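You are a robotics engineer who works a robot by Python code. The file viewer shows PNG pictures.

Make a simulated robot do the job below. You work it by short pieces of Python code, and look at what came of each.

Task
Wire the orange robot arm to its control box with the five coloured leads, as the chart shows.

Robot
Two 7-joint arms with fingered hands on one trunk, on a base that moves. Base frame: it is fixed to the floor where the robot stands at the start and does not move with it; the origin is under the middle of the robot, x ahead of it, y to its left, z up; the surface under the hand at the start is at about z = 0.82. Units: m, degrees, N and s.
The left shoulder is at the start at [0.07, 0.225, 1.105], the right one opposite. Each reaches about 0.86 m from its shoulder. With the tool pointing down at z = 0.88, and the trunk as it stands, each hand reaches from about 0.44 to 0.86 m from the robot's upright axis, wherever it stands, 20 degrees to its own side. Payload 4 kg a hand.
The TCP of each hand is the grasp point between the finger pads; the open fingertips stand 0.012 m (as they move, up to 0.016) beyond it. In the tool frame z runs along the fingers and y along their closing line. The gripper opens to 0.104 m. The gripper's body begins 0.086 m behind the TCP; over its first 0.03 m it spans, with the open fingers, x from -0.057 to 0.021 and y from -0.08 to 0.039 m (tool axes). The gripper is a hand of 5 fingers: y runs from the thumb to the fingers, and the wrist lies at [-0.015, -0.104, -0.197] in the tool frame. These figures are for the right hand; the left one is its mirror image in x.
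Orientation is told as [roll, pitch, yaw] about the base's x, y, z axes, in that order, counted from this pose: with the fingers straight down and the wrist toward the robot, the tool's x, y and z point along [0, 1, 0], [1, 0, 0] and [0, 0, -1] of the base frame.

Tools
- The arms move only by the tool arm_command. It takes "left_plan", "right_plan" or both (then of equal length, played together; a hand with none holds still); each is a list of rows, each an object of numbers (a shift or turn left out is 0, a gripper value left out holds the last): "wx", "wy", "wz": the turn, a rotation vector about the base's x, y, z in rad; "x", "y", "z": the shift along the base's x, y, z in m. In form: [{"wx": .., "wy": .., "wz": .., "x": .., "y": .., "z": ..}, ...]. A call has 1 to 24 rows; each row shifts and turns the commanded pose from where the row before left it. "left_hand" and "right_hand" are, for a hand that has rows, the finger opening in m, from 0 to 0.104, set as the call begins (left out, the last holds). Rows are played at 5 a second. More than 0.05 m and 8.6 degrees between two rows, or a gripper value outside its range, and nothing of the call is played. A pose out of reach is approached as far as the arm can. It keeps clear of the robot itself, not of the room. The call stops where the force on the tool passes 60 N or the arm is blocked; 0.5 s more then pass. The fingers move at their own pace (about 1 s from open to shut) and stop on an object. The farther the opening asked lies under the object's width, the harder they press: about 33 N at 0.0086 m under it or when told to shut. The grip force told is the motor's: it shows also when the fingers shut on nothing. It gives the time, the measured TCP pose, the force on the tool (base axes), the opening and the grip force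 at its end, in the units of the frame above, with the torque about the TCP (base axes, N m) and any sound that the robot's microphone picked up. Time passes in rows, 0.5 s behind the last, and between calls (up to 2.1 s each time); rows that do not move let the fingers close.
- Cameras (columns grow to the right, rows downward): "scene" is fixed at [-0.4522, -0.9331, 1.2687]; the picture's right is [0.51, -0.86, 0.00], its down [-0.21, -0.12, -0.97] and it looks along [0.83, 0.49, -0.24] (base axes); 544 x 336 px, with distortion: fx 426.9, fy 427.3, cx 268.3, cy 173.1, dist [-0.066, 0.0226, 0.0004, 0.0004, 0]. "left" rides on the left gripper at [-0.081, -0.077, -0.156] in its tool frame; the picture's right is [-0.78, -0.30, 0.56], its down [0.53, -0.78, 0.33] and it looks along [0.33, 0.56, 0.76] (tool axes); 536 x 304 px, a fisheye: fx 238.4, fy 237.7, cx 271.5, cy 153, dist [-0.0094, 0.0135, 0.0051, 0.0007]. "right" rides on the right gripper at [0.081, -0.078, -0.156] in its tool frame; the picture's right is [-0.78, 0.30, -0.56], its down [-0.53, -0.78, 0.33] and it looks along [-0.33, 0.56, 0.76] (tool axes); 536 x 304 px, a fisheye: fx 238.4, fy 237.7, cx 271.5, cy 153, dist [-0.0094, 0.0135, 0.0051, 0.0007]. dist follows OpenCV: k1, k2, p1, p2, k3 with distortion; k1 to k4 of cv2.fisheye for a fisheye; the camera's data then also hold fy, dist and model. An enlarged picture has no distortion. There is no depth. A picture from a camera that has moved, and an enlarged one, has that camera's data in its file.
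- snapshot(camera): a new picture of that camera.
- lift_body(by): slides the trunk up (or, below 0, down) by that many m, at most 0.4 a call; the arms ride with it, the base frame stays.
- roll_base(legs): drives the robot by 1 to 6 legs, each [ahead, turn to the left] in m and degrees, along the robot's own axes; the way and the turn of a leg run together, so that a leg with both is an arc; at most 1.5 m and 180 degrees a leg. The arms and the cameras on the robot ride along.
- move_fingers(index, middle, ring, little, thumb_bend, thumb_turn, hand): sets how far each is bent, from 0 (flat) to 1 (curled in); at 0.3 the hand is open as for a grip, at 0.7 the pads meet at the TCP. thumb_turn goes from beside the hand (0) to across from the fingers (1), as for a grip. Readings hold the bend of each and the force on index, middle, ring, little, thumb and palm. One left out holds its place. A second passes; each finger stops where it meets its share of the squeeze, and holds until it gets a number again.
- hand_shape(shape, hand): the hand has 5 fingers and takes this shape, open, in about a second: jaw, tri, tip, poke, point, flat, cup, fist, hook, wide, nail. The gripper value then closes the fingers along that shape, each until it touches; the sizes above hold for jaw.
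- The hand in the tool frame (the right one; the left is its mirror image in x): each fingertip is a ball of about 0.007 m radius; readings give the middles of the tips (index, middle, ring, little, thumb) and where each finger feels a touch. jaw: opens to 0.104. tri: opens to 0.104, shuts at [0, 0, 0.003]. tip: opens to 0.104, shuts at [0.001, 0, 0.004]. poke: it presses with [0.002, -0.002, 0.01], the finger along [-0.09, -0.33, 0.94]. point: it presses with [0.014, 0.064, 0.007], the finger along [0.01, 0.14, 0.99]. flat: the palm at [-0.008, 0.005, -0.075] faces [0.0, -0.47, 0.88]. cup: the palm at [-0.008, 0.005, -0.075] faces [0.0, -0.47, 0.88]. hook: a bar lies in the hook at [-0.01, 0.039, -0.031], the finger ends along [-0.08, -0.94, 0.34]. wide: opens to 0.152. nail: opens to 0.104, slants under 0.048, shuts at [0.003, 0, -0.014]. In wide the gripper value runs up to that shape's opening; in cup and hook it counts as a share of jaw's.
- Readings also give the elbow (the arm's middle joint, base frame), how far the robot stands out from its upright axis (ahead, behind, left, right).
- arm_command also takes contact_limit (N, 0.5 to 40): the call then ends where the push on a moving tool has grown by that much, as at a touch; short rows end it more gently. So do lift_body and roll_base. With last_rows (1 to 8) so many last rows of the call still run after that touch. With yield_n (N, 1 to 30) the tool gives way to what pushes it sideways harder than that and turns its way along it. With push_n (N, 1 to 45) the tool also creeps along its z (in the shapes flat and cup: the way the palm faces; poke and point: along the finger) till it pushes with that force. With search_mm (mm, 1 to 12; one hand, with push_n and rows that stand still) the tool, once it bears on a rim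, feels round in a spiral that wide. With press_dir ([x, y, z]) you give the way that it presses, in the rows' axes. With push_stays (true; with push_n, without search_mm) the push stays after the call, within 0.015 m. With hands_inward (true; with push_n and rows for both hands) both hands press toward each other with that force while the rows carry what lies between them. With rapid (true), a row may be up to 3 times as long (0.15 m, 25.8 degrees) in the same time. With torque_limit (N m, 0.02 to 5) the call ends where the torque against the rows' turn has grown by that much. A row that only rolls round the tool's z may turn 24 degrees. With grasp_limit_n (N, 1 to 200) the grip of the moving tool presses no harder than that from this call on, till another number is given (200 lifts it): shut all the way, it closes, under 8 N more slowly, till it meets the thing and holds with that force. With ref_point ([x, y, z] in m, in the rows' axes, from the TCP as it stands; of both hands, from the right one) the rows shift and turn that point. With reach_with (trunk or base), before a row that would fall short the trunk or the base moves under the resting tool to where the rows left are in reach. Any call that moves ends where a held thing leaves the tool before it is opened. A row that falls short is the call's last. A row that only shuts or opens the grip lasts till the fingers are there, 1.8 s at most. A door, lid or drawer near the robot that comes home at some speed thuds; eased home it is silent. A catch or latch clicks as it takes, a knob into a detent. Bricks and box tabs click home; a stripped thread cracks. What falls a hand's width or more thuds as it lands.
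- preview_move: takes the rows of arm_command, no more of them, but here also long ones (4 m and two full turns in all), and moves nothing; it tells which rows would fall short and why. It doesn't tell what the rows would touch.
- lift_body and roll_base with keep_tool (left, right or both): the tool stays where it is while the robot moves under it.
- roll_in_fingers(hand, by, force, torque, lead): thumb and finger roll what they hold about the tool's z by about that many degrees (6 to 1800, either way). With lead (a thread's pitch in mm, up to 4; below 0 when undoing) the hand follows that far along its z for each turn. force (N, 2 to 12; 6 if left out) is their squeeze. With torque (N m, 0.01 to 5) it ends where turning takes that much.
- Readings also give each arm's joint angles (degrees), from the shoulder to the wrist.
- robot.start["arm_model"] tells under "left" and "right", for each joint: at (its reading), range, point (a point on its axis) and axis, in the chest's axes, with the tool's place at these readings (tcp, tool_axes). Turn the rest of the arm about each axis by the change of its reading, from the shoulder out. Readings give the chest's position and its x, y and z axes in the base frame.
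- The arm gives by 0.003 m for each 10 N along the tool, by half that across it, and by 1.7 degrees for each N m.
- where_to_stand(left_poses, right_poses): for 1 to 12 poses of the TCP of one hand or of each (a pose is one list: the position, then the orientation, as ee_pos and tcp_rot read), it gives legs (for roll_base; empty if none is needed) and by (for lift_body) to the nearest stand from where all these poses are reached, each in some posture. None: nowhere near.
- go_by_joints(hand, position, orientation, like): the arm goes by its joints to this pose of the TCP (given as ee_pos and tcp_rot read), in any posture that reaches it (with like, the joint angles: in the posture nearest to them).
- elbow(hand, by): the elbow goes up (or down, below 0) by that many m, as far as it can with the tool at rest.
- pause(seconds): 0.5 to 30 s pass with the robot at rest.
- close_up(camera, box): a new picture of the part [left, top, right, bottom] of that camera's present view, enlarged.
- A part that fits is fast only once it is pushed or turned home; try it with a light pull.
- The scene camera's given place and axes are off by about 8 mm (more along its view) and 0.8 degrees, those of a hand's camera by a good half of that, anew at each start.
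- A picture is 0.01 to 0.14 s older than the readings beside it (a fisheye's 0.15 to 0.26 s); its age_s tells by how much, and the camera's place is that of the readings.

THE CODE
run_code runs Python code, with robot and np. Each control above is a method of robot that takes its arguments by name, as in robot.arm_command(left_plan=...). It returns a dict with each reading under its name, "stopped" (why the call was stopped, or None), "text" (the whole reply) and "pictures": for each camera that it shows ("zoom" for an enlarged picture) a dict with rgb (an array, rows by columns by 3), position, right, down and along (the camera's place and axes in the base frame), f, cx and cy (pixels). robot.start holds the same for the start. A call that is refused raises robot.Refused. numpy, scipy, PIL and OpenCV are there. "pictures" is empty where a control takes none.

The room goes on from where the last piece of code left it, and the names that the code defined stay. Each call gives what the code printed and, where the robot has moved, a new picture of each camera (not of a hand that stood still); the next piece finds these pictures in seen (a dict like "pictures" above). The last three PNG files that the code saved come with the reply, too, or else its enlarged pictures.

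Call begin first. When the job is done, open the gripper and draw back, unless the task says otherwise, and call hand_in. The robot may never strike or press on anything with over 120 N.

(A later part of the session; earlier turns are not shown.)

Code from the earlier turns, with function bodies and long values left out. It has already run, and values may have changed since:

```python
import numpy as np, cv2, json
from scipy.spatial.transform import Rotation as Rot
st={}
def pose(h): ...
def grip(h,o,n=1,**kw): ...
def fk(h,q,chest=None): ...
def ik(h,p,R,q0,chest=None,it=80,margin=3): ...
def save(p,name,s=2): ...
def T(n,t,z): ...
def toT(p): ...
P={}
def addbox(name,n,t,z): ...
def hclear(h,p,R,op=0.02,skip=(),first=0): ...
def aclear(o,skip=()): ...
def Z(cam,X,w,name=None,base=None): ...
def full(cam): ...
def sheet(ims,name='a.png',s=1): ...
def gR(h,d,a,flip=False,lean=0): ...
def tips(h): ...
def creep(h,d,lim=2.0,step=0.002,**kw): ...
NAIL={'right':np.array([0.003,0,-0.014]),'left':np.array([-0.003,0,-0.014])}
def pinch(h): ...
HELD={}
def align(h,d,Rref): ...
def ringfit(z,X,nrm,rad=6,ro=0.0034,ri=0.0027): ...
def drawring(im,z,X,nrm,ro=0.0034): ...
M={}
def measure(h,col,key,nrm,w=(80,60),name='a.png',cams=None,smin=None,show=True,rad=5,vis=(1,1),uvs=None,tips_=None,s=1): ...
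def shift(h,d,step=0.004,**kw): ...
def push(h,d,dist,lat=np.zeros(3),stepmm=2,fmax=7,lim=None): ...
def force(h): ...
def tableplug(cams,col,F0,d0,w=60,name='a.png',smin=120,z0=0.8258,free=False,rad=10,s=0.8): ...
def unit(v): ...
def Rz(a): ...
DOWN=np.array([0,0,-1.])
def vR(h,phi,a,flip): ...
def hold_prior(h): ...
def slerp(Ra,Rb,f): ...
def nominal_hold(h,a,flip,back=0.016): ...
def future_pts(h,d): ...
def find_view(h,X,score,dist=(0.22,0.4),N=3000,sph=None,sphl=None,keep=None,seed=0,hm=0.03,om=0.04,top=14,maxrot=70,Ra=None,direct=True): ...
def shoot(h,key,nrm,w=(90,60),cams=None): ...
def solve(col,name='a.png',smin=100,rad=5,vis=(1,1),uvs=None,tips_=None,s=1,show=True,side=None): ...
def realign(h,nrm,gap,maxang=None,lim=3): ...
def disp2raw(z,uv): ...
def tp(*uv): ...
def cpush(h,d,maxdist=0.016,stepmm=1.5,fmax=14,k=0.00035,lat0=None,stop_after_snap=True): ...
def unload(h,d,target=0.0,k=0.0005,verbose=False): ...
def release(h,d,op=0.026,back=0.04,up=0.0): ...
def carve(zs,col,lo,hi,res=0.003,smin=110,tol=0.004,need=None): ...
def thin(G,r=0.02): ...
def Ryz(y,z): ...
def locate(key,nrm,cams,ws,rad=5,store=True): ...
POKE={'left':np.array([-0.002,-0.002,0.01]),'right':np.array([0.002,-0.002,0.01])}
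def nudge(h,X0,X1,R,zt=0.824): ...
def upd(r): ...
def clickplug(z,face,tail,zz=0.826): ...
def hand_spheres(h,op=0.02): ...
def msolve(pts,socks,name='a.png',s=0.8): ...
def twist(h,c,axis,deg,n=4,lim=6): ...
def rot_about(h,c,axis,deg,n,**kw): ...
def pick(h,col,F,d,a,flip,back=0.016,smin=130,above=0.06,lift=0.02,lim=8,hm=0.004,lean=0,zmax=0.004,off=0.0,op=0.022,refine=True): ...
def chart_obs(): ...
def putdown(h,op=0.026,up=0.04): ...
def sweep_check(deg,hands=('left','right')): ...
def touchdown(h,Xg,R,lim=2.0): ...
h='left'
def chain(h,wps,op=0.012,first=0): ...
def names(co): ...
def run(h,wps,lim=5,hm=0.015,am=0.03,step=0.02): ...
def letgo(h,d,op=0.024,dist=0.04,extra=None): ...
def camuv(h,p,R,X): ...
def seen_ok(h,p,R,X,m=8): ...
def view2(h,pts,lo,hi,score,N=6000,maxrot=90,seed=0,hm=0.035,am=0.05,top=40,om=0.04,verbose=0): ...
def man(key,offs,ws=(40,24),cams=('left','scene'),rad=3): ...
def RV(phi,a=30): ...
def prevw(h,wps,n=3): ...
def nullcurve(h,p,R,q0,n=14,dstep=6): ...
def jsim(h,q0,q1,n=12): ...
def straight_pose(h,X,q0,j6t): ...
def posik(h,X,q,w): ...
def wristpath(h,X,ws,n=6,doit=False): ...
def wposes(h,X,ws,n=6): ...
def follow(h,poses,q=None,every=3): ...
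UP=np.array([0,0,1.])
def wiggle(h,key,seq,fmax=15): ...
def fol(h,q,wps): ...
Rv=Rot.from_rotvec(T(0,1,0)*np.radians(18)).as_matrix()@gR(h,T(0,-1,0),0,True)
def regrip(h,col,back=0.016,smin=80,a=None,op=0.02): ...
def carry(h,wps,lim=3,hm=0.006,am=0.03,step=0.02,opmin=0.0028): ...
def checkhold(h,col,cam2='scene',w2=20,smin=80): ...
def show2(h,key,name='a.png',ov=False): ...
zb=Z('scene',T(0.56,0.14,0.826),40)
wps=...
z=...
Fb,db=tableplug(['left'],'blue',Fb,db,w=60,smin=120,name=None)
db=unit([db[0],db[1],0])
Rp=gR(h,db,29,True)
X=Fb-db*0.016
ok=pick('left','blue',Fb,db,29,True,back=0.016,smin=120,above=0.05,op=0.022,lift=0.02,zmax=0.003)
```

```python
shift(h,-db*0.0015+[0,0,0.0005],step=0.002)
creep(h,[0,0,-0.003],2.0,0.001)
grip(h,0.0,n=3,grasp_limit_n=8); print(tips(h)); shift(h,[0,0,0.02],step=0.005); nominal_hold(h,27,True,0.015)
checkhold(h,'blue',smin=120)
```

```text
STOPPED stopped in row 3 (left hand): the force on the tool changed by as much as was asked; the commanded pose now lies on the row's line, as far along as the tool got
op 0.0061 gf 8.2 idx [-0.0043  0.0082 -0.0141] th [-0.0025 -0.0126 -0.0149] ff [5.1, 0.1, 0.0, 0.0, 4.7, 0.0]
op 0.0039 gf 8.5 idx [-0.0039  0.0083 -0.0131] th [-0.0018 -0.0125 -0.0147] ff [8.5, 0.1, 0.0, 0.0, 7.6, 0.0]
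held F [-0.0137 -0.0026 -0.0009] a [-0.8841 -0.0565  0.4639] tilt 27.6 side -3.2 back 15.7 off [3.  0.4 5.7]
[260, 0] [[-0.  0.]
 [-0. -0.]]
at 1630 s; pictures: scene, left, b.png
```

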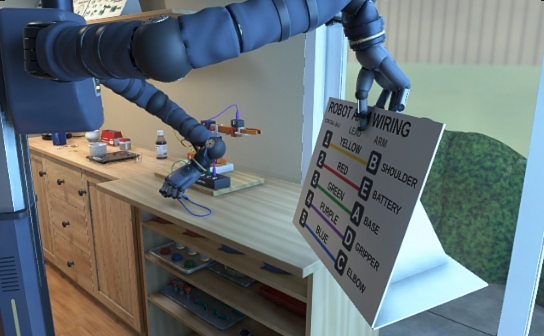

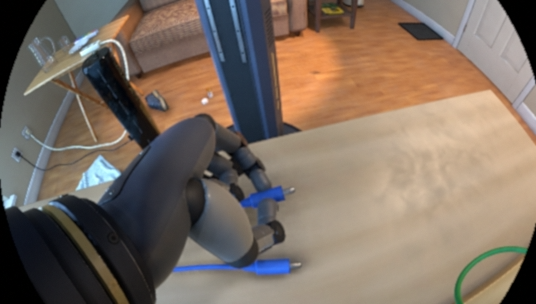

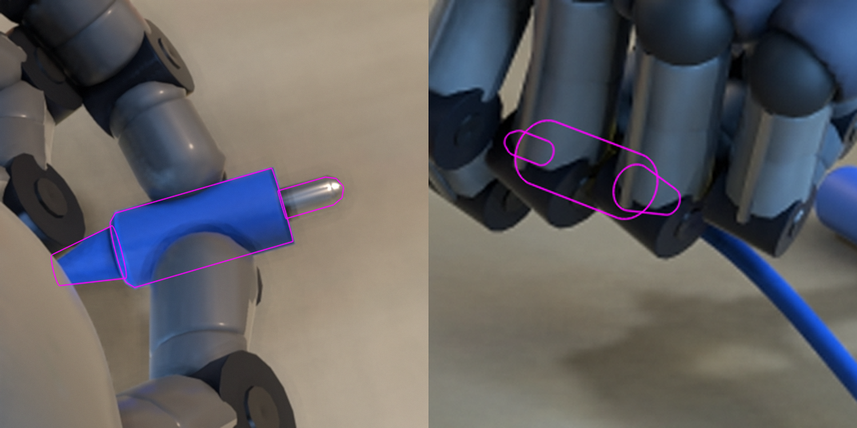

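```python
P['s5']=T(0.7240,0.1162,0.8727)
pA,RA=pose(h); Rins=align(h,DOWN,vR(h,45,26,True))
Ru=Rot.from_rotvec(T(0,1,0)*np.radians(8)).as_matrix()@gR(h,T(0,-1,0),12,True)
wps=[(T(0.535,0.11,0.865),Rz(-160)@Ru),(T(0.55,0.04,0.87),Rz(-100)@Ru),(T(0.60,-0.03,0.87),Rz(-45)@Ru),(T(0.66,-0.06,0.87),gR(h,T(-0.3,-1,0),20,True))]
chain(h,wps,op=0.012)
ok=carry(h,wps,lim=2.5,opmin=0.0032); print(ok,tips(h))
upd(robot.pause(seconds=0.5)); save(Z('scene',T(0.62,0.03,0.85),90),'a.png',2)
```

```text
[0.535 0.11  0.865] {'hand': (0.0243, 'table', 7), 'arm': (0.0443, 'pur1', 14), 'oth': 0.33, 'ik': 0.0, 'q': array([ 53.,  49., -86., 104.,  92., -76., -75.])}
[0.55 0.04 0.87] {'hand': (0.0362, 'table', 2), 'arm': (0.0497, 'pur1', 16), 'oth': 0.33, 'ik': 0.0, 'q': array([ 47.,  53., -80., 109.,  78., -50., -17.])}
[ 0.6  -0.03  0.87] {'hand': (0.0408, 'table', 2), 'arm': (0.0659, 'pur1', 16), 'oth': 0.33, 'ik': 0.0, 'q': array([ 38.,  44., -69., 110.,  35., -58.,  56.])}
[ 0.66 -0.06  0.87] {'hand': (0.0415, 'table', 7), 'arm': (0.0876, 'grn', 12), 'oth': 0.33, 'ik': 0.0, 'q': array([ 30.,  37., -60., 105.,  12., -61.,  84.])}
[0.5355 0.1105 0.8641] [-0.6  0.4 -0.6] 0.0039 8.8 [52.2, 48.9, -84.9, 103.8, 91.8, -76.5, -75.5]
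[0.5498 0.0398 0.8701] [ 0.1 -0.3 -0.3] 0.0039 8.6 [46.2, 53.0, -78.7, 109.0, 77.2, -50.4, -17.0]
[ 0.6006 -0.0302  0.8694] [1.  0.  0.2] 0.0039 8.6 [36.7, 43.4, -67.8, 109.6, 34.2, -58.7, 54.8]
[ 0.6592 -0.0615  0.8704] [-0.3  0.1  0.5] 0.0036 8.4 [28.6, 36.4, -58.6, 105.0, 11.4, -61.0, 83.0]
True op 0.0036 gf 8.4 idx [-0.0039  0.0083 -0.0131] th [-0.003  -0.0135 -0.0143] ff [8.0, 0.0, 0.0, 0.1, 7.4, 0.1]
at 1646 s; pictures: scene, left, a.png
```

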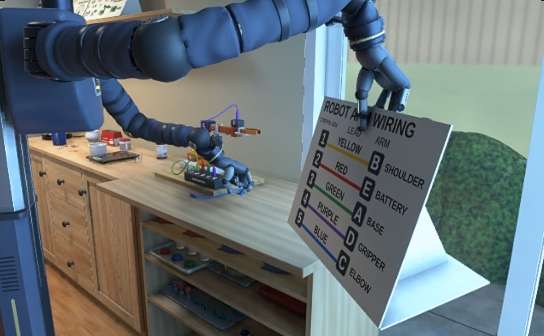

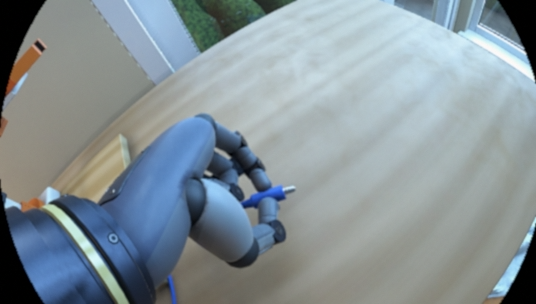

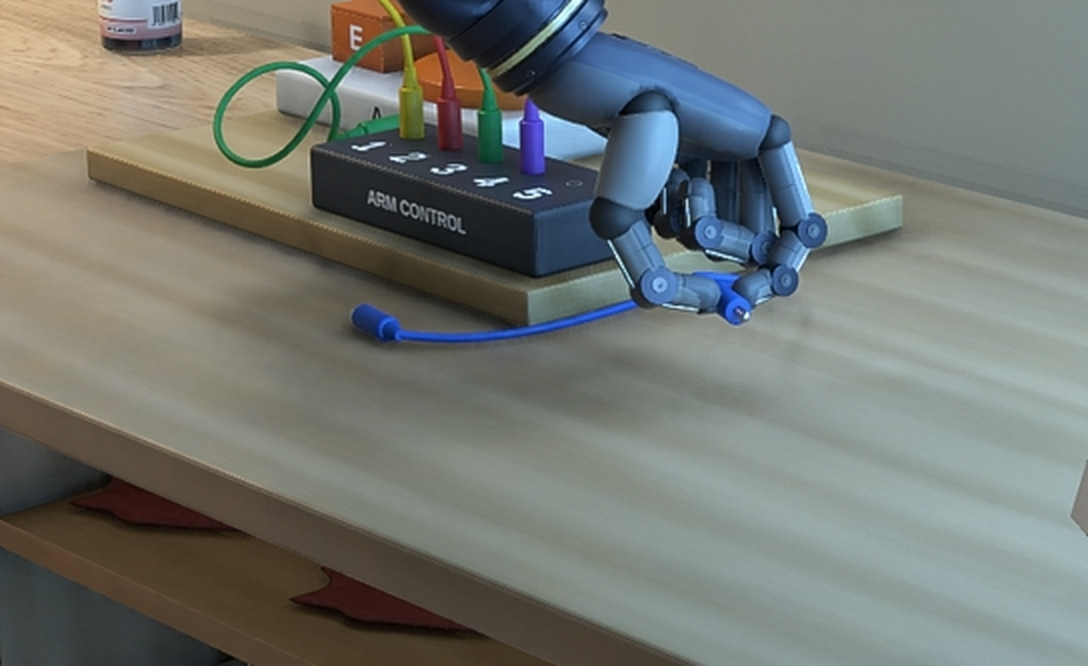

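```python
Rg=gR(h,T(-0.1,-1,0),28,True)
ok=carry(h,[(T(0.64,-0.19,0.85),Rg)],lim=2.5,opmin=0.002)
Fb,db,dv=regrip(h,'blue',smin=120)
save(Z('scene',T(0.62,-0.03,0.85),100),'b.png',2)
```

```text
[ 0.6401 -0.1876  0.8496] [-0.4 -0.2  0.3] 0.0036 8.8 [30.0, 13.1, -58.4, 85.2, -3.1, -61.8, 96.6]
STOPPED stopped in row 12 (left hand): the force on the tool changed by as much as was asked; the commanded pose now lies on the row's line, as far along as the tool got
down at [ 0.6396 -0.1892  0.8308] op 0.0043 gf 10.8 idx [-0.0039  0.0083 -0.0131] th [-0.003  -0.0135 -0.0143] ff [11.1, 0.0, 0.0, 0.0, 10.3, 0.0]
plug [ 0.6322 -0.2016  0.8254] [-0.2492 -0.9663 -0.0642] [284] shift [-3.3  2.3 -3.1] skew -8.7
at 1657 s; pictures: scene, left, a.png, b.png
```

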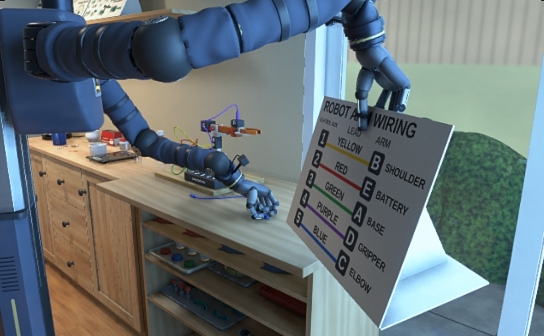

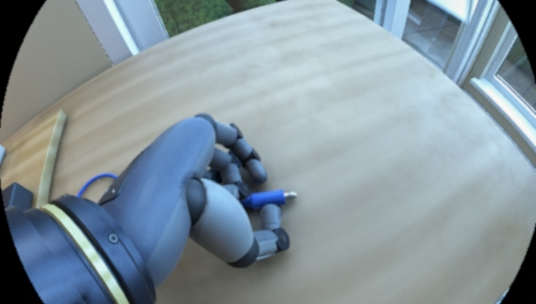

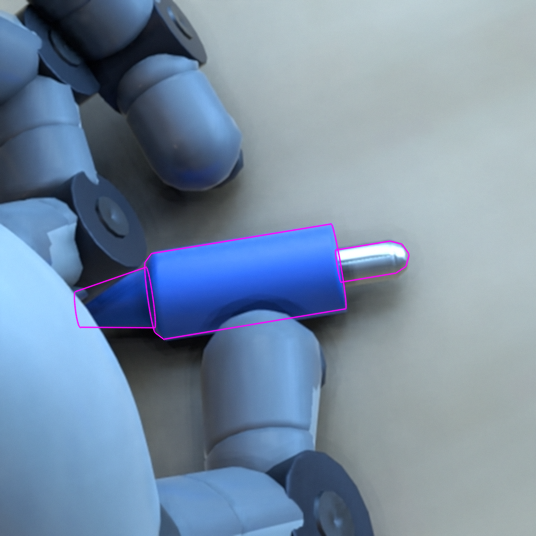

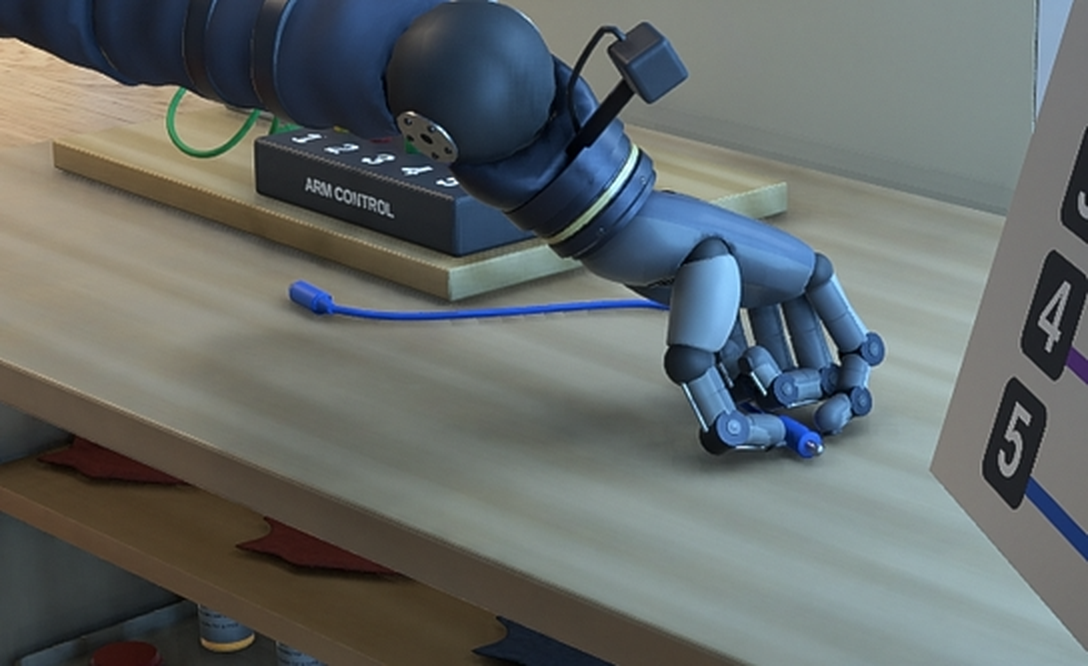

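```python
shift(h,[0,0,0.02],step=0.005)
Fb[2]=0.8258; db=unit([db[0],db[1],0])
ok=pick('left','blue',Fb,db,27,True,back=0.0165,smin=120,above=0.025,op=0.022,lift=0.02,zmax=0.003)
print(ok)
if ok: checkhold(h,'blue',smin=120)
```

```text
refined [ 0.3 -0.5 -0. ] [-0.274  -0.9616 -0.0149] [239] arm (0.0992, 'grn', 9)
STOPPED stopped in row 7 (left hand): the force on the tool changed by as much as was asked; the commanded pose now lies on the row's line, as far along as the tool got
tips z [0.8288, 0.8302] pinch [ 0.6373 -0.1873  0.8292] [0.1, 0.1, 0.0, 0.0, 1.2, 0.1] [None, None, None, None, [0.0017, -0.0213, -0.0071]]
too high, not closing
False
at 1663 s; pictures: scene, left, a.png
```

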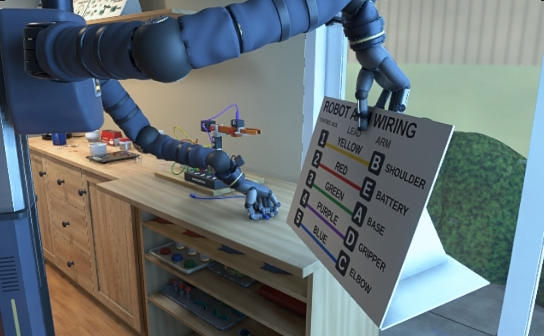

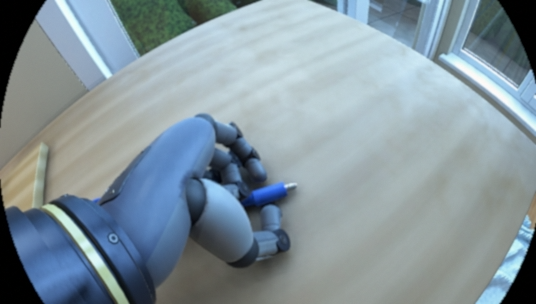

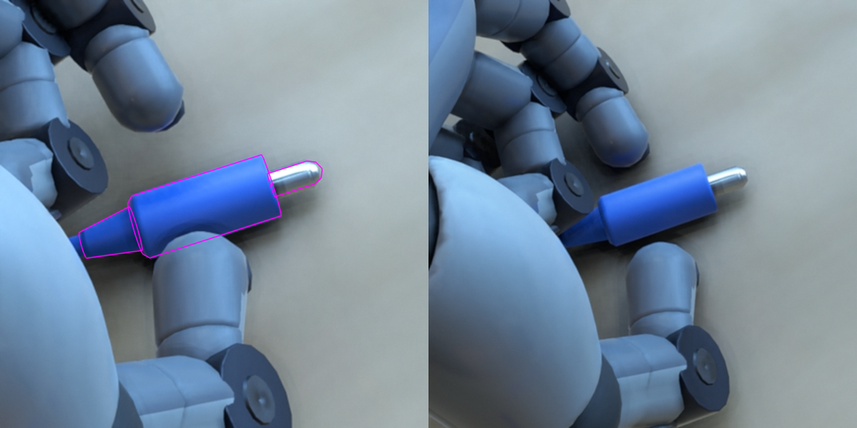

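```python
def deepclose(h,a=27,back=0.016):
    grip(h,0.015,n=3,grasp_limit_n=8); print(tips(h),toT(pinch(h)))
    creep(h,[0,0,-0.005],2.5,0.001); print(toT(pinch(h)),st[h+'_wrist_force'],st.get(h+'_touch'))
    grip(h,0.0,n=3,grasp_limit_n=8); print(tips(h)); shift(h,[0,0,0.02],step=0.005); nominal_hold(h,a,True,back)
deepclose(h); checkhold(h,'blue',smin=120)
```

```text
op 0.0163 gf 0.2 idx [-0.0031  0.0144 -0.0137] th [-0.0014 -0.0166 -0.0149] ff [0.0, 0.1, 0.1, 0.0, 0.1, 0.0] [ 0.6373 -0.1869  0.8292]
STOPPED stopped in row 3 (left hand): the force on the tool changed by as much as was asked; the commanded pose now lies on the row's line, as far along as the tool got
[ 0.6374 -0.1868  0.8286] [-0.2, 0.3, 2.4] [None, None, None, None, [0.0024, -0.0176, -0.007]]
op 0.0074 gf 3.7 idx [-0.0028  0.0106 -0.014 ] th [-0.0028 -0.0133 -0.0157] ff [2.9, 0.0, 0.1, 0.0, 2.5, 0.0]
op 0.0061 gf 8.5 idx [-0.0041  0.0094 -0.0144] th [-0.0036 -0.012  -0.0147] ff [6.6, 0.1, 0.0, 0.0, 6.6, 0.1]
held F [-0.0176 -0.0022 -0.0023] a [-0.8849 -0.0324  0.4647] tilt 27.7 side -1.9 back 17.9 off [ 2.1 -0.3  3.9]
[246, 82] [[-0.      0.    ]
 [11.8829  3.1673]]
at 1671 s; pictures: scene, left, b.png
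```

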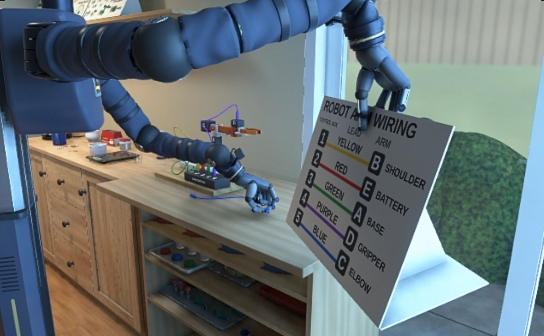

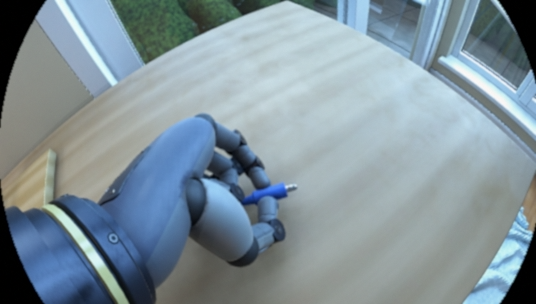

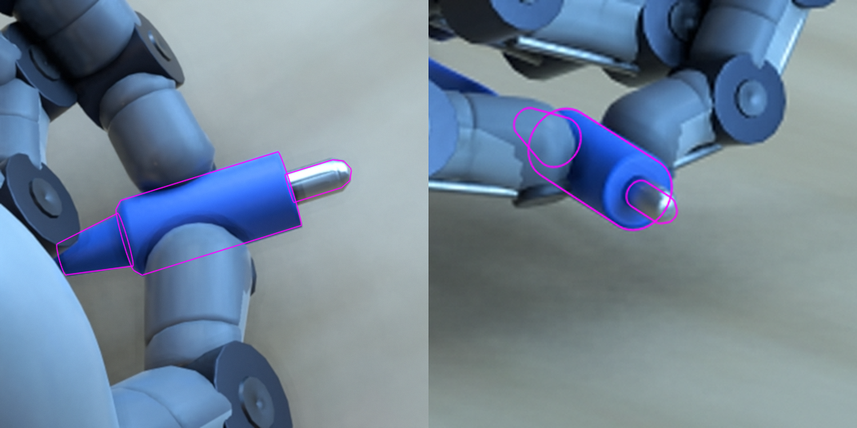

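```python
pA,RA=pose(h); Rins=align(h,DOWN,vR(h,45,27,True))
wps=[(T(0.68,-0.18,0.885),slerp(RA,Rins,0.12)),(T(0.74,-0.09,0.915),slerp(RA,Rins,0.55)),(T(0.735,0.03,0.925),slerp(RA,Rins,0.95)),(T(0.722,0.11,0.922),Rins)]
chain(h,wps+[(P['s5']+[0,0,0.018],Rins)],op=0.012,first=7)
```

```text
[ 0.68  -0.18   0.885] {'hand': (0.0309, 'table', 7), 'arm': (0.0879, 'grn', 6), 'oth': 0.33, 'ik': 0.0, 'q': array([ 40.,  17., -61.,  85.,  10., -64.,  78.])}
[ 0.74  -0.09   0.915] {'hand': (0.0586, 'table', 7), 'arm': (0.0809, 'pur1', 6), 'oth': 0.33, 'ik': 0.0, 'q': array([ 51.,  23., -73.,  89.,   6., -84.,  56.])}
[0.735 0.03  0.925] {'hand': (0.0573, 'box', 7), 'arm': (0.0723, 'yl1', 6), 'oth': 0.33, 'ik': 0.0, 'q': array([ 52.,  33., -90., 102.,  -9., -99.,  42.])}
[0.722 0.11  0.922] {'hand': (0.0146, 'p4', 7), 'arm': (0.075, 'yl1', 6), 'oth': 0.33, 'ik': 0.0, 'q': array([  50.,   45.,  -95.,  112.,  -15., -101.,   43.])}
[0.724  0.1162 0.8907] {'hand': (0.0094, 'box', 7), 'arm': (0.0854, 'yl1', 6), 'oth': 0.33, 'ik': 0.0, 'q': array([ 47.,  44., -96., 107., -17., -98.,  46.])}
at 1671 s; pictures: none, as the robot has not moved
```

```python
ok=carry(h,wps,lim=2.5); print(ok); upd(robot.pause(seconds=0.6))
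if ok: shoot(h,'s5',DOWN,w=(80,24),cams=['left','scene']); solve('blue',smin=140);
```

```text
[ 0.6797 -0.1797  0.8853] [-0.  -0.4  0.3] 0.0061 8.4 [39.7, 17.1, -60.9, 85.3, 9.3, -64.1, 77.2]
[ 0.7411 -0.0922  0.9139] [-0.6  0.6 -0.7] 0.0061 8.5 [50.6, 22.7, -72.7, 88.5, 6.0, -83.9, 56.2]
[0.7338 0.0323 0.9254] [0.6 0.2 0.4] 0.0061 9.0 [52.8, 33.9, -90.8, 102.6, -8.7, -99.6, 42.1]
[0.7224 0.1108 0.9242] [ 0.5 -0.1  0.3] 0.0061 8.3 [50.3, 45.0, -95.3, 112.4, -14.3, -100.9, 43.1]
True
held F [-0.0183 -0.0013 -0.0012] a [-0.9255 -0.0421  0.3764] tilt 22.1 side -2.4 back 18.6 off [2.7 0.2 6.6]
ring [9.5, 7.3] dP [ 2.   1.5 -0.6] e [-0.1 -0.5 -0.5 -0.1] n [198, 69] res [ 0.4 -0.3 -0.1 -0.4]
tip gap 22.8 mm lat [2.  4.1 0. ] a [-0.0774 -0.0597 -0.9952] ang 5.6
at 1688 s; pictures: scene, left, a.png
```

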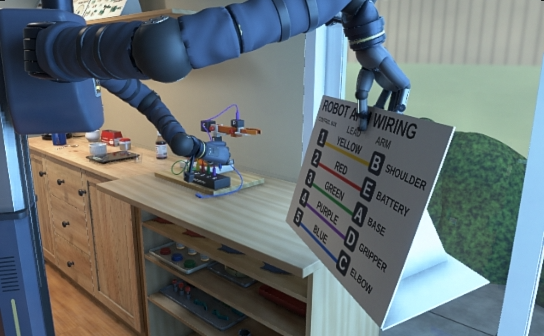

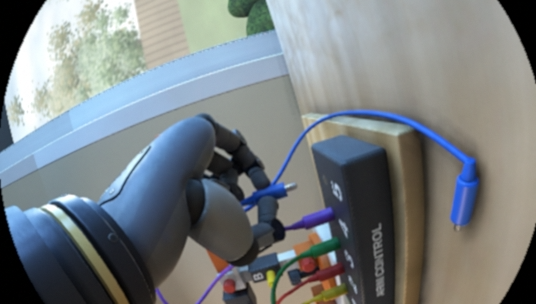

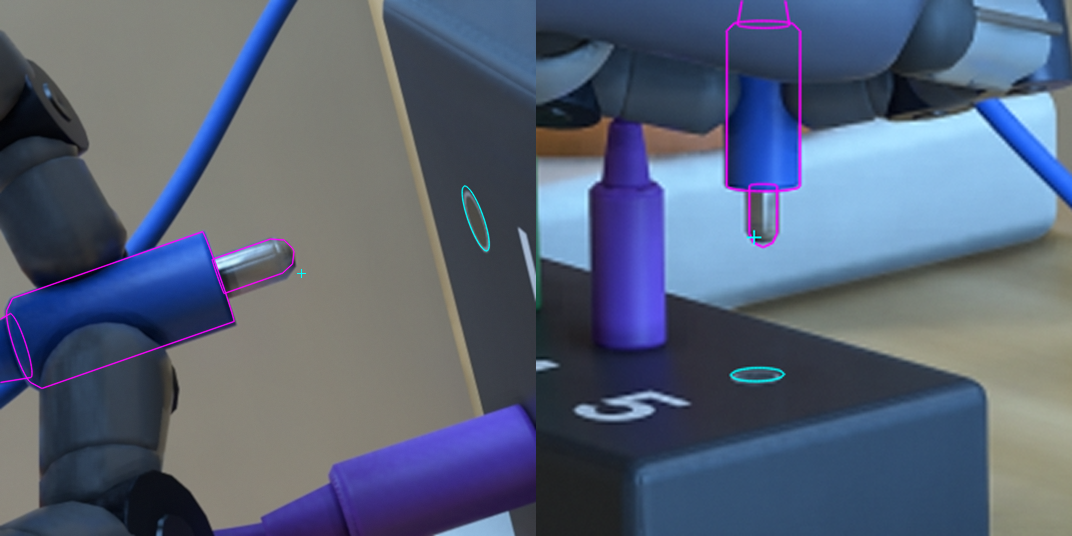

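```python
P['s5']=M['X'].copy()
aT=unit(HELD[h][1]*0.7+0.3*np.array([-0.8849,-0.0324,0.4647])); HELD[h]=(HELD[h][0],aT)
realign(h,DOWN,0.010); upd(robot.pause(seconds=0.6))
shoot(h,'s5',DOWN,w=(80,24),cams=['left','scene']); solve('blue',smin=140,rad=3);
```

```text
clear now/inserted (0.013, 'p4', 7) (0.0094, 'box', 7)
held F [-0.017  -0.0014 -0.0011] a [-0.9244 -0.037   0.3796] tilt 22.3 side -2.1 back 17.5 off [ 2.9 -0.1  7.1]
ring [5.8, 7.2] dP [-0.7 -1.   0.7] e [ 1.2 -0.7 -0.2 -1.4] n [239, 86] res [-0.  0.  0.  0.]
tip gap 9.8 mm lat [-0.1  1.1  0. ] a [-0.0198 -0.0216 -0.9996] ang 1.7
at 1690 s; pictures: scene, left, a.png
```

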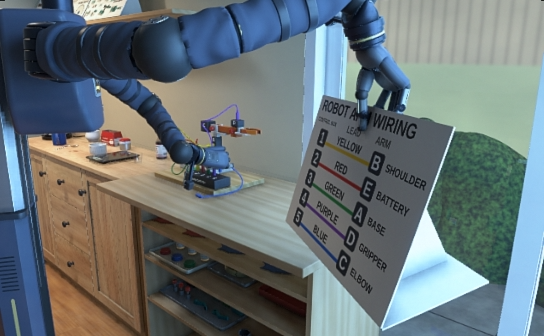

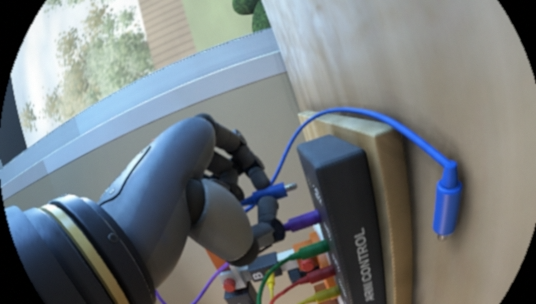

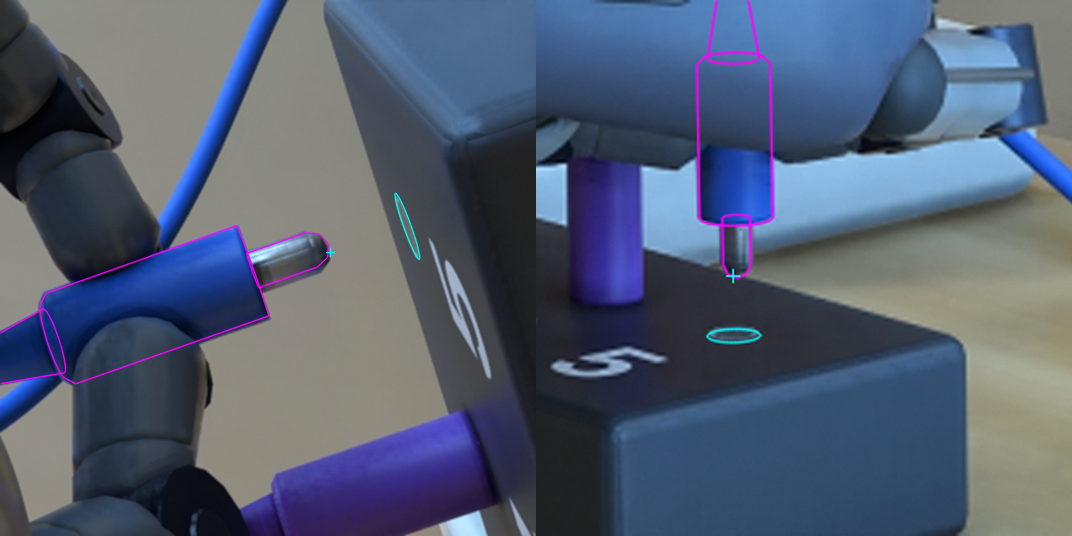

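```python
shift(h,DOWN*0.006+M['lat']*0.8,step=0.002,contact_limit=3)
sn=cpush(h,DOWN,maxdist=0.026,stepmm=1.5,fmax=14); print(sn)
```

```text
1.0 mm  F -0.0 lat [0.1 0.3 0. ] gf 8.7 [6.9, 0.1, 0.1, 0.0, 6.6, 0.0]  []
3.4 mm  F -0.2 lat [ 0.2 -0.1  0. ] gf 9.0 [6.9, 0.0, 0.1, 0.0, 6.6, 0.1]  []
3.3 mm  F 0.4 lat [-0.8  0.6  0. ] gf 8.5 [6.6, 0.0, 0.0, 0.0, 7.4, 0.0]  []
7.2 mm  F 1.8 lat [0.2 0.2 0. ] gf 8.2 [8.9, 0.0, 0.1, 0.1, 8.8, 0.1]  []
6.7 mm  F 2.6 lat [-0.7  0.6  0. ] gf 18.5 [15.3, 0.1, 0.0, 0.0, 15.8, 0.1]  []
8.2 mm  F 4.1 lat [0.4 0.5 0. ] gf 19.4 [15.5, 0.0, 0.0, 0.1, 15.4, 0.1]  []
8.6 mm  F 5.1 lat [0.  1.3 0. ] gf 18.7 [16.0, 0.1, 0.0, 0.0, 16.0, 0.0]  []
9.4 mm  F 6.7 lat [0.8 0.8 0. ] gf 19.0 [16.3, 0.1, 0.0, 0.0, 15.6, 0.0]  []
10.3 mm  F 8.4 lat [-0.1  1.2  0. ] gf 19.1 [16.3, 0.0, 0.1, 0.1, 17.1, 0.2]  []
11.8 mm  F 10.5 lat [-0.6  0.6  0. ] gf 18.6 [16.4, 0.1, 0.1, 0.1, 17.1, 0.1]  []
13.3 mm  F 9.1 lat [-0.8  0.5  0. ] gf 18.9 [16.7, 0.0, 0.0, 0.0, 17.2, 0.0]  []
14.3 mm  F 8.7 lat [-0.8  0.   0. ] gf 19.1 [17.7, 0.0, 0.1, 0.0, 17.9, 0.0]  ['heard: snap']
14.5 mm  F 12.1 lat [-0.4  0.3  0. ] gf 18.6 [18.3, 0.1, 0.1, 0.0, 19.0, 0.0]  []
15.6 mm  F 16.1 lat [-0.8  1.2  0. ] gf 18.5 [18.6, 0.1, 0.0, 0.1, 19.7, 0.1]  []
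True
at 1709 s; pictures: scene, left
```

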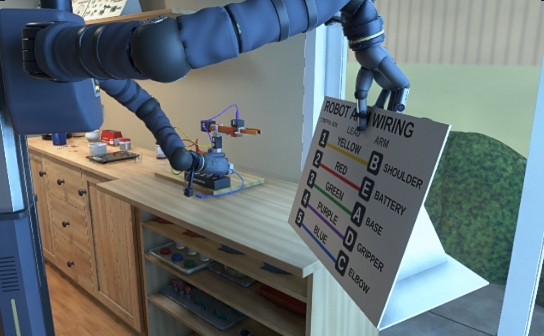

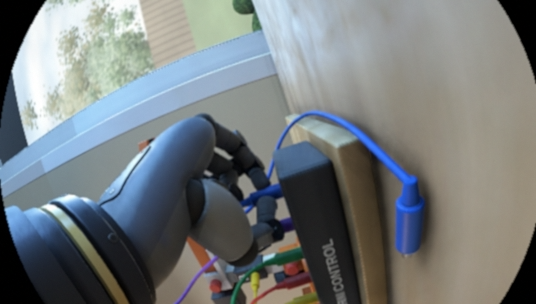

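```python
letgo(h,DOWN,op=0.023,dist=0.05)
upd(robot.pause(seconds=0.5))
z1=Z('left',P['s5']+[0,0,0.025],130)
addbox('p5',(0.718,0.732),(0.11,0.123),(0.872,0.94))
pA,RA=pose(h); Rg=gR(h,T(0,-1,0),10,True)
print(run(h,[(T(0.66,0.06,0.93),RA),(T(0.61,0.06,0.94),slerp(RA,Rg,0.6)),(T(0.59,0.12,0.92),Rg)],lim=2.5)); upd(robot.pause(seconds=0.6))
z2=Z('scene',T(0.70,0.08,0.87),70)
sheet([z1['rgb'],cv2.resize(z2['rgb'],None,fx=1.6,fy=1.6,interpolation=cv2.INTER_CUBIC)],'a.png',1)
```

```text
F [-0.  -1.2  2.1] p [0.7328 0.1229 0.8864]
open F [-0.6  0.   0. ] [0.0, 0.0, 0.1, 0.0, 0.0, 0.1]
back None [0.6886 0.0832 0.9098] [-0.4, 0.9, 0.7]
[0.659  0.0586 0.9298] [0.3 0.7 0.2] 0.0225 0.1 [48.4, 32.3, -97.3, 111.7, -18.7, -115.3, 39.7]
[0.6102 0.0612 0.9396] [-0.2 -0.9  0.7] 0.0225 0.0 [30.4, 37.5, -67.5, 127.7, -7.2, -111.8, 68.1]
[0.5903 0.1184 0.9208] [-0.8  0.2 -1.1] 0.0225 0.1 [9.5, 57.4, -50.8, 137.8, 3.2, -86.7, 98.9]
True
at 1727 s; pictures: scene, left, a.png
```

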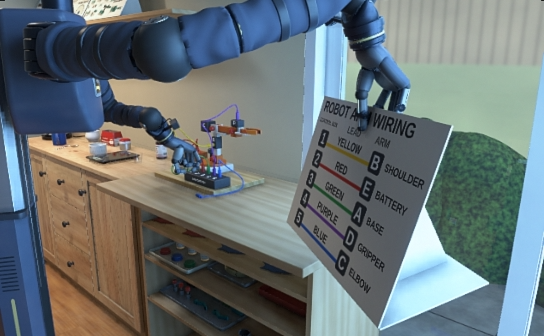

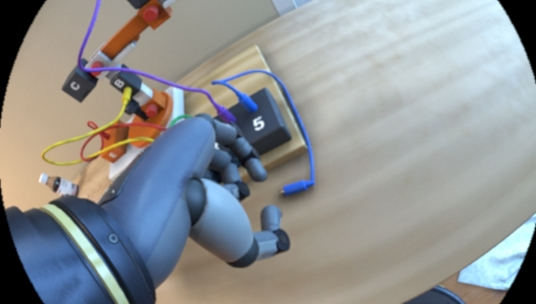

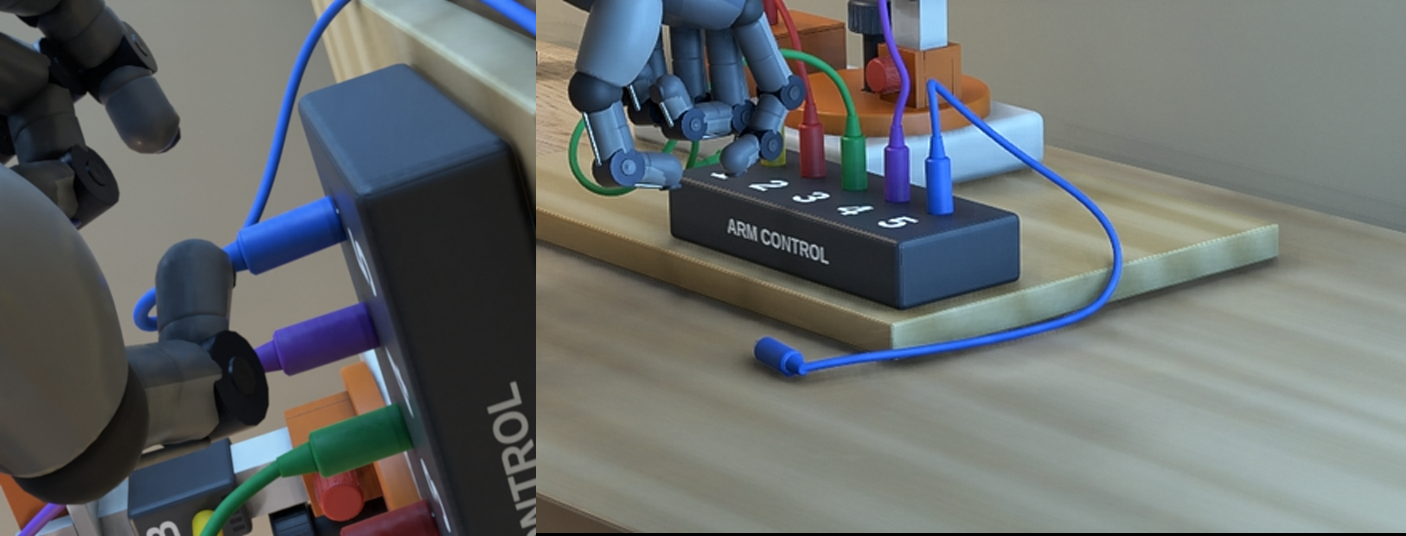

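```python
pl=full('left'); Fb,db=clickplug(pl,(285,190),(303,185.5))
Fb,db=tableplug(['left'],'blue',Fb,db,w=60,smin=120,name='b.png'); db=unit([db[0],db[1],0])
addbox('blu',(0.72,0.80),(0.03,0.125),(0.83,0.945))
for X in [T(0.57,0.10,0.826),T(0.55,0.09,0.826)]:
  for ang in [70,90,110,130]:
    d=T(np.cos(np.radians(ang)),np.sin(np.radians(ang)),0); R=gR(h,d,27,True)
    q,e=ik(h,X-R@NAIL[h],R,[53,38,-92,86,97,-93,-88])
    print(toT(X),ang,np.round(q),round(e,4),aclear(fk(h,q)[2]),hclear(h,X-R@NAIL[h],R,0.022,skip=('table',)))
```

```text
click [0.6287 0.1262 0.826 ] [0.2312 0.9729 0.    ] len 0.022
blue F [0.6272 0.1263 0.826 ] a [ 0.1866  0.9824 -0.0043] n [277] sh []
[0.57  0.1   0.826] 70 [  57.   26.  -96.   77.   90. -101. -105.] 0.0 (0.0551, 'pur1', 11) (0.052, 'board', 7)
[0.57  0.1   0.826] 90 [ 56.  30. -91.  74.  97. -96. -96.] 0.0001 (0.0245, 'blu', 16) (0.0152, 'blu', 20)
[0.57  0.1   0.826] 110 [ 53.  35. -87.  74. 103. -89. -86.] 0.0 (0.005, 'pur1', 13) (-0.0097, 'blu', 20)
[0.57  0.1   0.826] 130 [ 49.  42. -82.  77. 108. -80. -76.] 0.0 (-0.0177, 'pur1', 15) (-0.0135, 'blu', 20)
[0.55  0.09  0.826] 70 [  57.   24.  -97.   78.   90. -101. -102.] 0.0002 (0.065, 'pur1', 10) (0.0721, 'board', 7)
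[0.55  0.09  0.826] 90 [ 55.  29. -92.  76.  97. -95. -93.] 0.0001 (0.0417, 'blu', 16) (0.0347, 'blu', 20)
[0.55  0.09  0.826] 110 [ 52.  34. -87.  77. 103. -88. -83.] 0.0001 (0.0173, 'blu', 16) (0.0025, 'blu', 20)
[0.55  0.09  0.826] 130 [ 49.  41. -83.  80. 107. -78. -72.] 0.0 (0.0017, 'pur1', 15) (-0.0053, 'blu', 20)
at 1727 s; pictures: b.png
```

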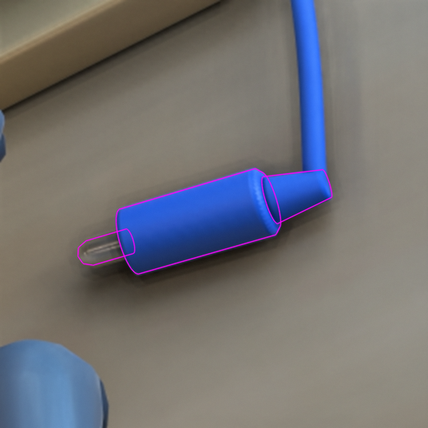

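```python
upd(robot.hand_shape(shape='poke',hand='left'))
yv=np.cross(db,UP); print(toT(yv))
for ln in [0,10,20]:
    Rn=gR(h,T(0,-1,0),0,True,ln); X0=Fb-db*0.020+yv*0.018; X0[2]=0.824
    pn=X0-Rn@POKE[h]; print(ln,toT(Rn[:,2]),hclear(h,pn,Rn,0.002,skip=('table',),first=7),ik(h,pn,Rn,st['left_joint angles']),ik(h,pn-yv*0.07+[0,0,0.05],Rn,st['left_joint angles']))
```

```text
[ 0.9824 -0.1866  0.    ]
0 [ 0.  0. -1.] (0.0039, 'box', 15) (array([ 16.3513,  47.0187, -54.9524, 117.7367,   2.3196, -85.2556,  89.5563]), np.float64(6.319880051647535e-07)) (array([ 12.5704,  48.9091, -56.4744, 134.21  ,  -0.9751, -98.6986,  92.6018]), np.float64(9.982014612889099e-05))
10 [ 0.1736  0.     -0.9848] (0.0126, 'box', 11) (array([ 13.0271,  45.4034, -58.2724, 118.3892, -13.1374, -86.646 ,  93.9261]), np.float64(1.6873215013357834e-06)) (array([   9.6614,   46.8129,  -61.9076,  134.0409,  -17.7886, -100.5107,   94.3606]), np.float64(1.9419566457385915e-06))
20 [ 0.342   0.     -0.9397] (0.0198, 'grn', 15) (array([ 10.4262,  43.4416, -62.1675, 116.7102, -28.2114, -88.2516,  98.3444]), np.float64(0.00014883965045222052)) (array([   6.9583,   44.5689,  -67.0325,  131.5648,  -33.9966, -101.7546,   96.0512]), np.float64(1.0970808372027173e-06))
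at 1728 s; pictures: scene, left
```

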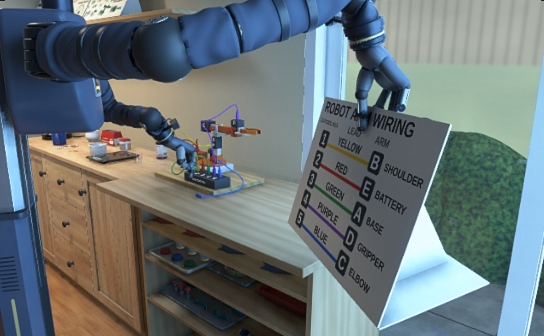

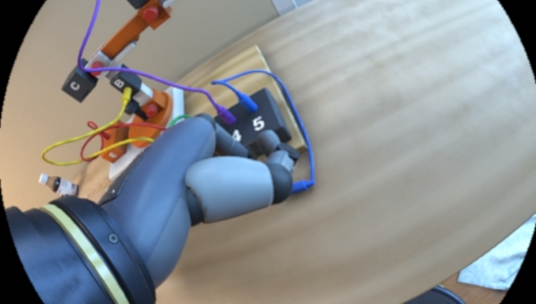

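```python
Rn=gR(h,T(0,-1,0),0,True,18); X0=Fb-db*0.020+yv*0.017
nudge(h,X0,X0+T(-0.075,0.0,0),Rn)
shift(h,[0,0,0.02],step=0.01)
upd(robot.hand_shape(shape='nail',hand='left')); grip(h,0.022,n=3,grasp_limit_n=8); upd(robot.pause(seconds=0.5))
pl=full('left'); save(pl,'left.png',2); print(st['left_joint angles'])
```

```text
left at [ 0.6465 -0.0307  0.8729] [ -0.2 -17.9 -12.2] err 0.0018 0.2 F [0.5, -0.1, -0.2] q [13.2, 46.4, -60.8, 124.2, -21.8, -92.6, 94.8]
finger z 0.8222740205732578 None
[8.5, 42.3, -64.9, 134.3, -31.0, -104.8, 91.5]
at 1742 s; pictures: scene, left, left.png
```

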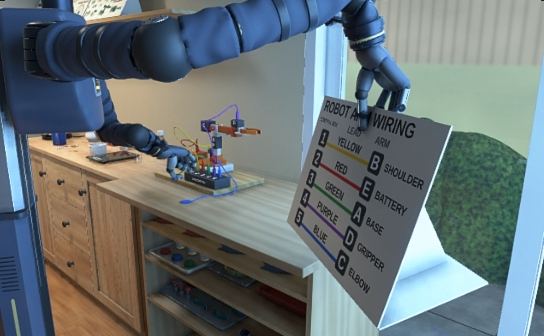

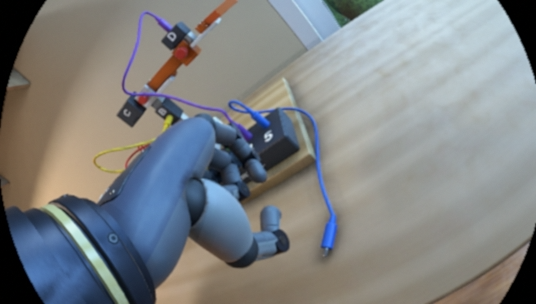

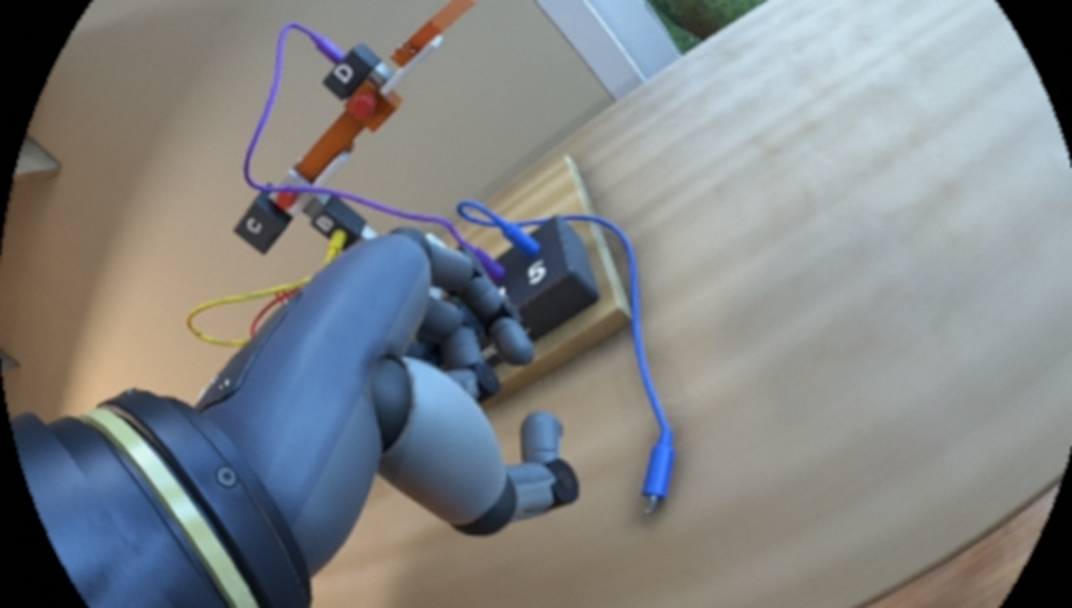

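```python
Fb,db=clickplug(pl,(327.5,248),(331,223))
Fb,db=tableplug(['left'],'blue',Fb,db,w=60,smin=120,name=None); db=unit([db[0],db[1],0])
X=Fb-db*0.016; a0_=np.degrees(np.arctan2(*toT(db)[[1,0]])); print(a0_)
for ang in [a0_,a0_+20,180,200]:
    d=T(np.cos(np.radians(ang)),np.sin(np.radians(ang)),0); R=gR(h,d,27,True)
    for q0_ in ([53,38,-92,86,97,-93,-88],[10,50,-30,90,90,-70,-50]):
        q,e=ik(h,X-R@NAIL[h],R,q0_)
        print(round(ang),np.round(q),round(e,4),aclear(fk(h,q)[2]),hclear(h,X-R@NAIL[h],R,0.022,skip=('table',)))
```

```text
click [0.5443 0.1001 0.826 ] [-0.9084  0.4181  0.    ] len 0.027
blue F [0.5449 0.1009 0.8262] a [-0.8749  0.4837  0.0215] n [292] sh []
151.06279813566567
151 [ 44.  49. -79.  85. 111. -65. -62.] 0.0001 (-0.0132, 'pur1', 16) (-0.0257, 'pur1', 20)
151 [ 21.  39. -41.  85.  89. -85. -59.] 0.0 (-0.0099, 'pur1', 16) (-0.0257, 'pur1', 20)
171 [ 39.  56. -77.  92. 112. -49. -51.] 0.0001 (-0.0034, 'grn', 16) (-0.0189, 'grn', 20)
171 [ 12.  44. -34.  92.  89. -71. -46.] 0.0001 (-0.0076, 'grn', 16) (-0.0189, 'grn', 20)
180 [ 36.  59. -77.  96. 111. -41. -44.] 0.0 (-0.0025, 'grn', 16) (-0.0188, 'grn', 20)
180 [  7.  46. -31.  96.  88. -64. -39.] 0.0001 (-0.0058, 'grn', 16) (-0.0188, 'grn', 20)
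200 [ 35.  65. -82. 104. 102. -21. -22.] 0.0 (0.0193, 'grn', 16) (0.0035, 'grn', 20)
200 [ -3.  49. -27. 104.  81. -48. -21.] 0.0001 (0.0204, 'grn', 16) (0.0035, 'grn', 20)
at 1742 s; pictures: 2317_zoom.png
```

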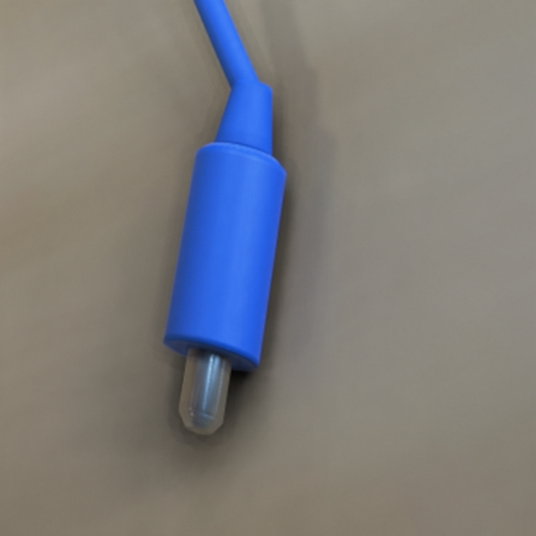

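```python
upd(robot.hand_shape(shape='poke',hand='left'))
Rn=gR(h,T(0,-1,0),12,True,10)
X0=T(0.560,0.116,0.824); X1=T(0.556,0.02,0.824)
print(ik(h,X0+[0,0,0.04]-Rn@POKE[h],Rn,st['left_joint angles']))
nudge(h,X0,X1,Rn)
shift(h,[0,0,0.02],step=0.01)
upd(robot.hand_shape(shape='nail',hand='left')); grip(h,0.022,n=3,grasp_limit_n=8); upd(robot.pause(seconds=0.5))
pl=full('left'); save(pl,'left.png',2); print(st['left_joint angles'])
```

```text
(array([  1.5342,  53.9239, -60.6047, 135.0498, -23.5992, -84.8379, 106.8265]), np.float64(1.2826957991620015e-06))
left at [ 0.5729 -0.0005  0.8727] [-12.4 -10.3 -12.4] err 0.0011 0.6 F [-0.1, 0.1, -0.1] q [2.3, 54.5, -61.8, 135.3, -23.9, -84.9, 107.7]
finger z 0.8245485851684692 None
[11.8, 35.6, -62.1, 132.0, -21.8, -97.5, 95.2]
at 1760 s; pictures: scene, left, left.png
```

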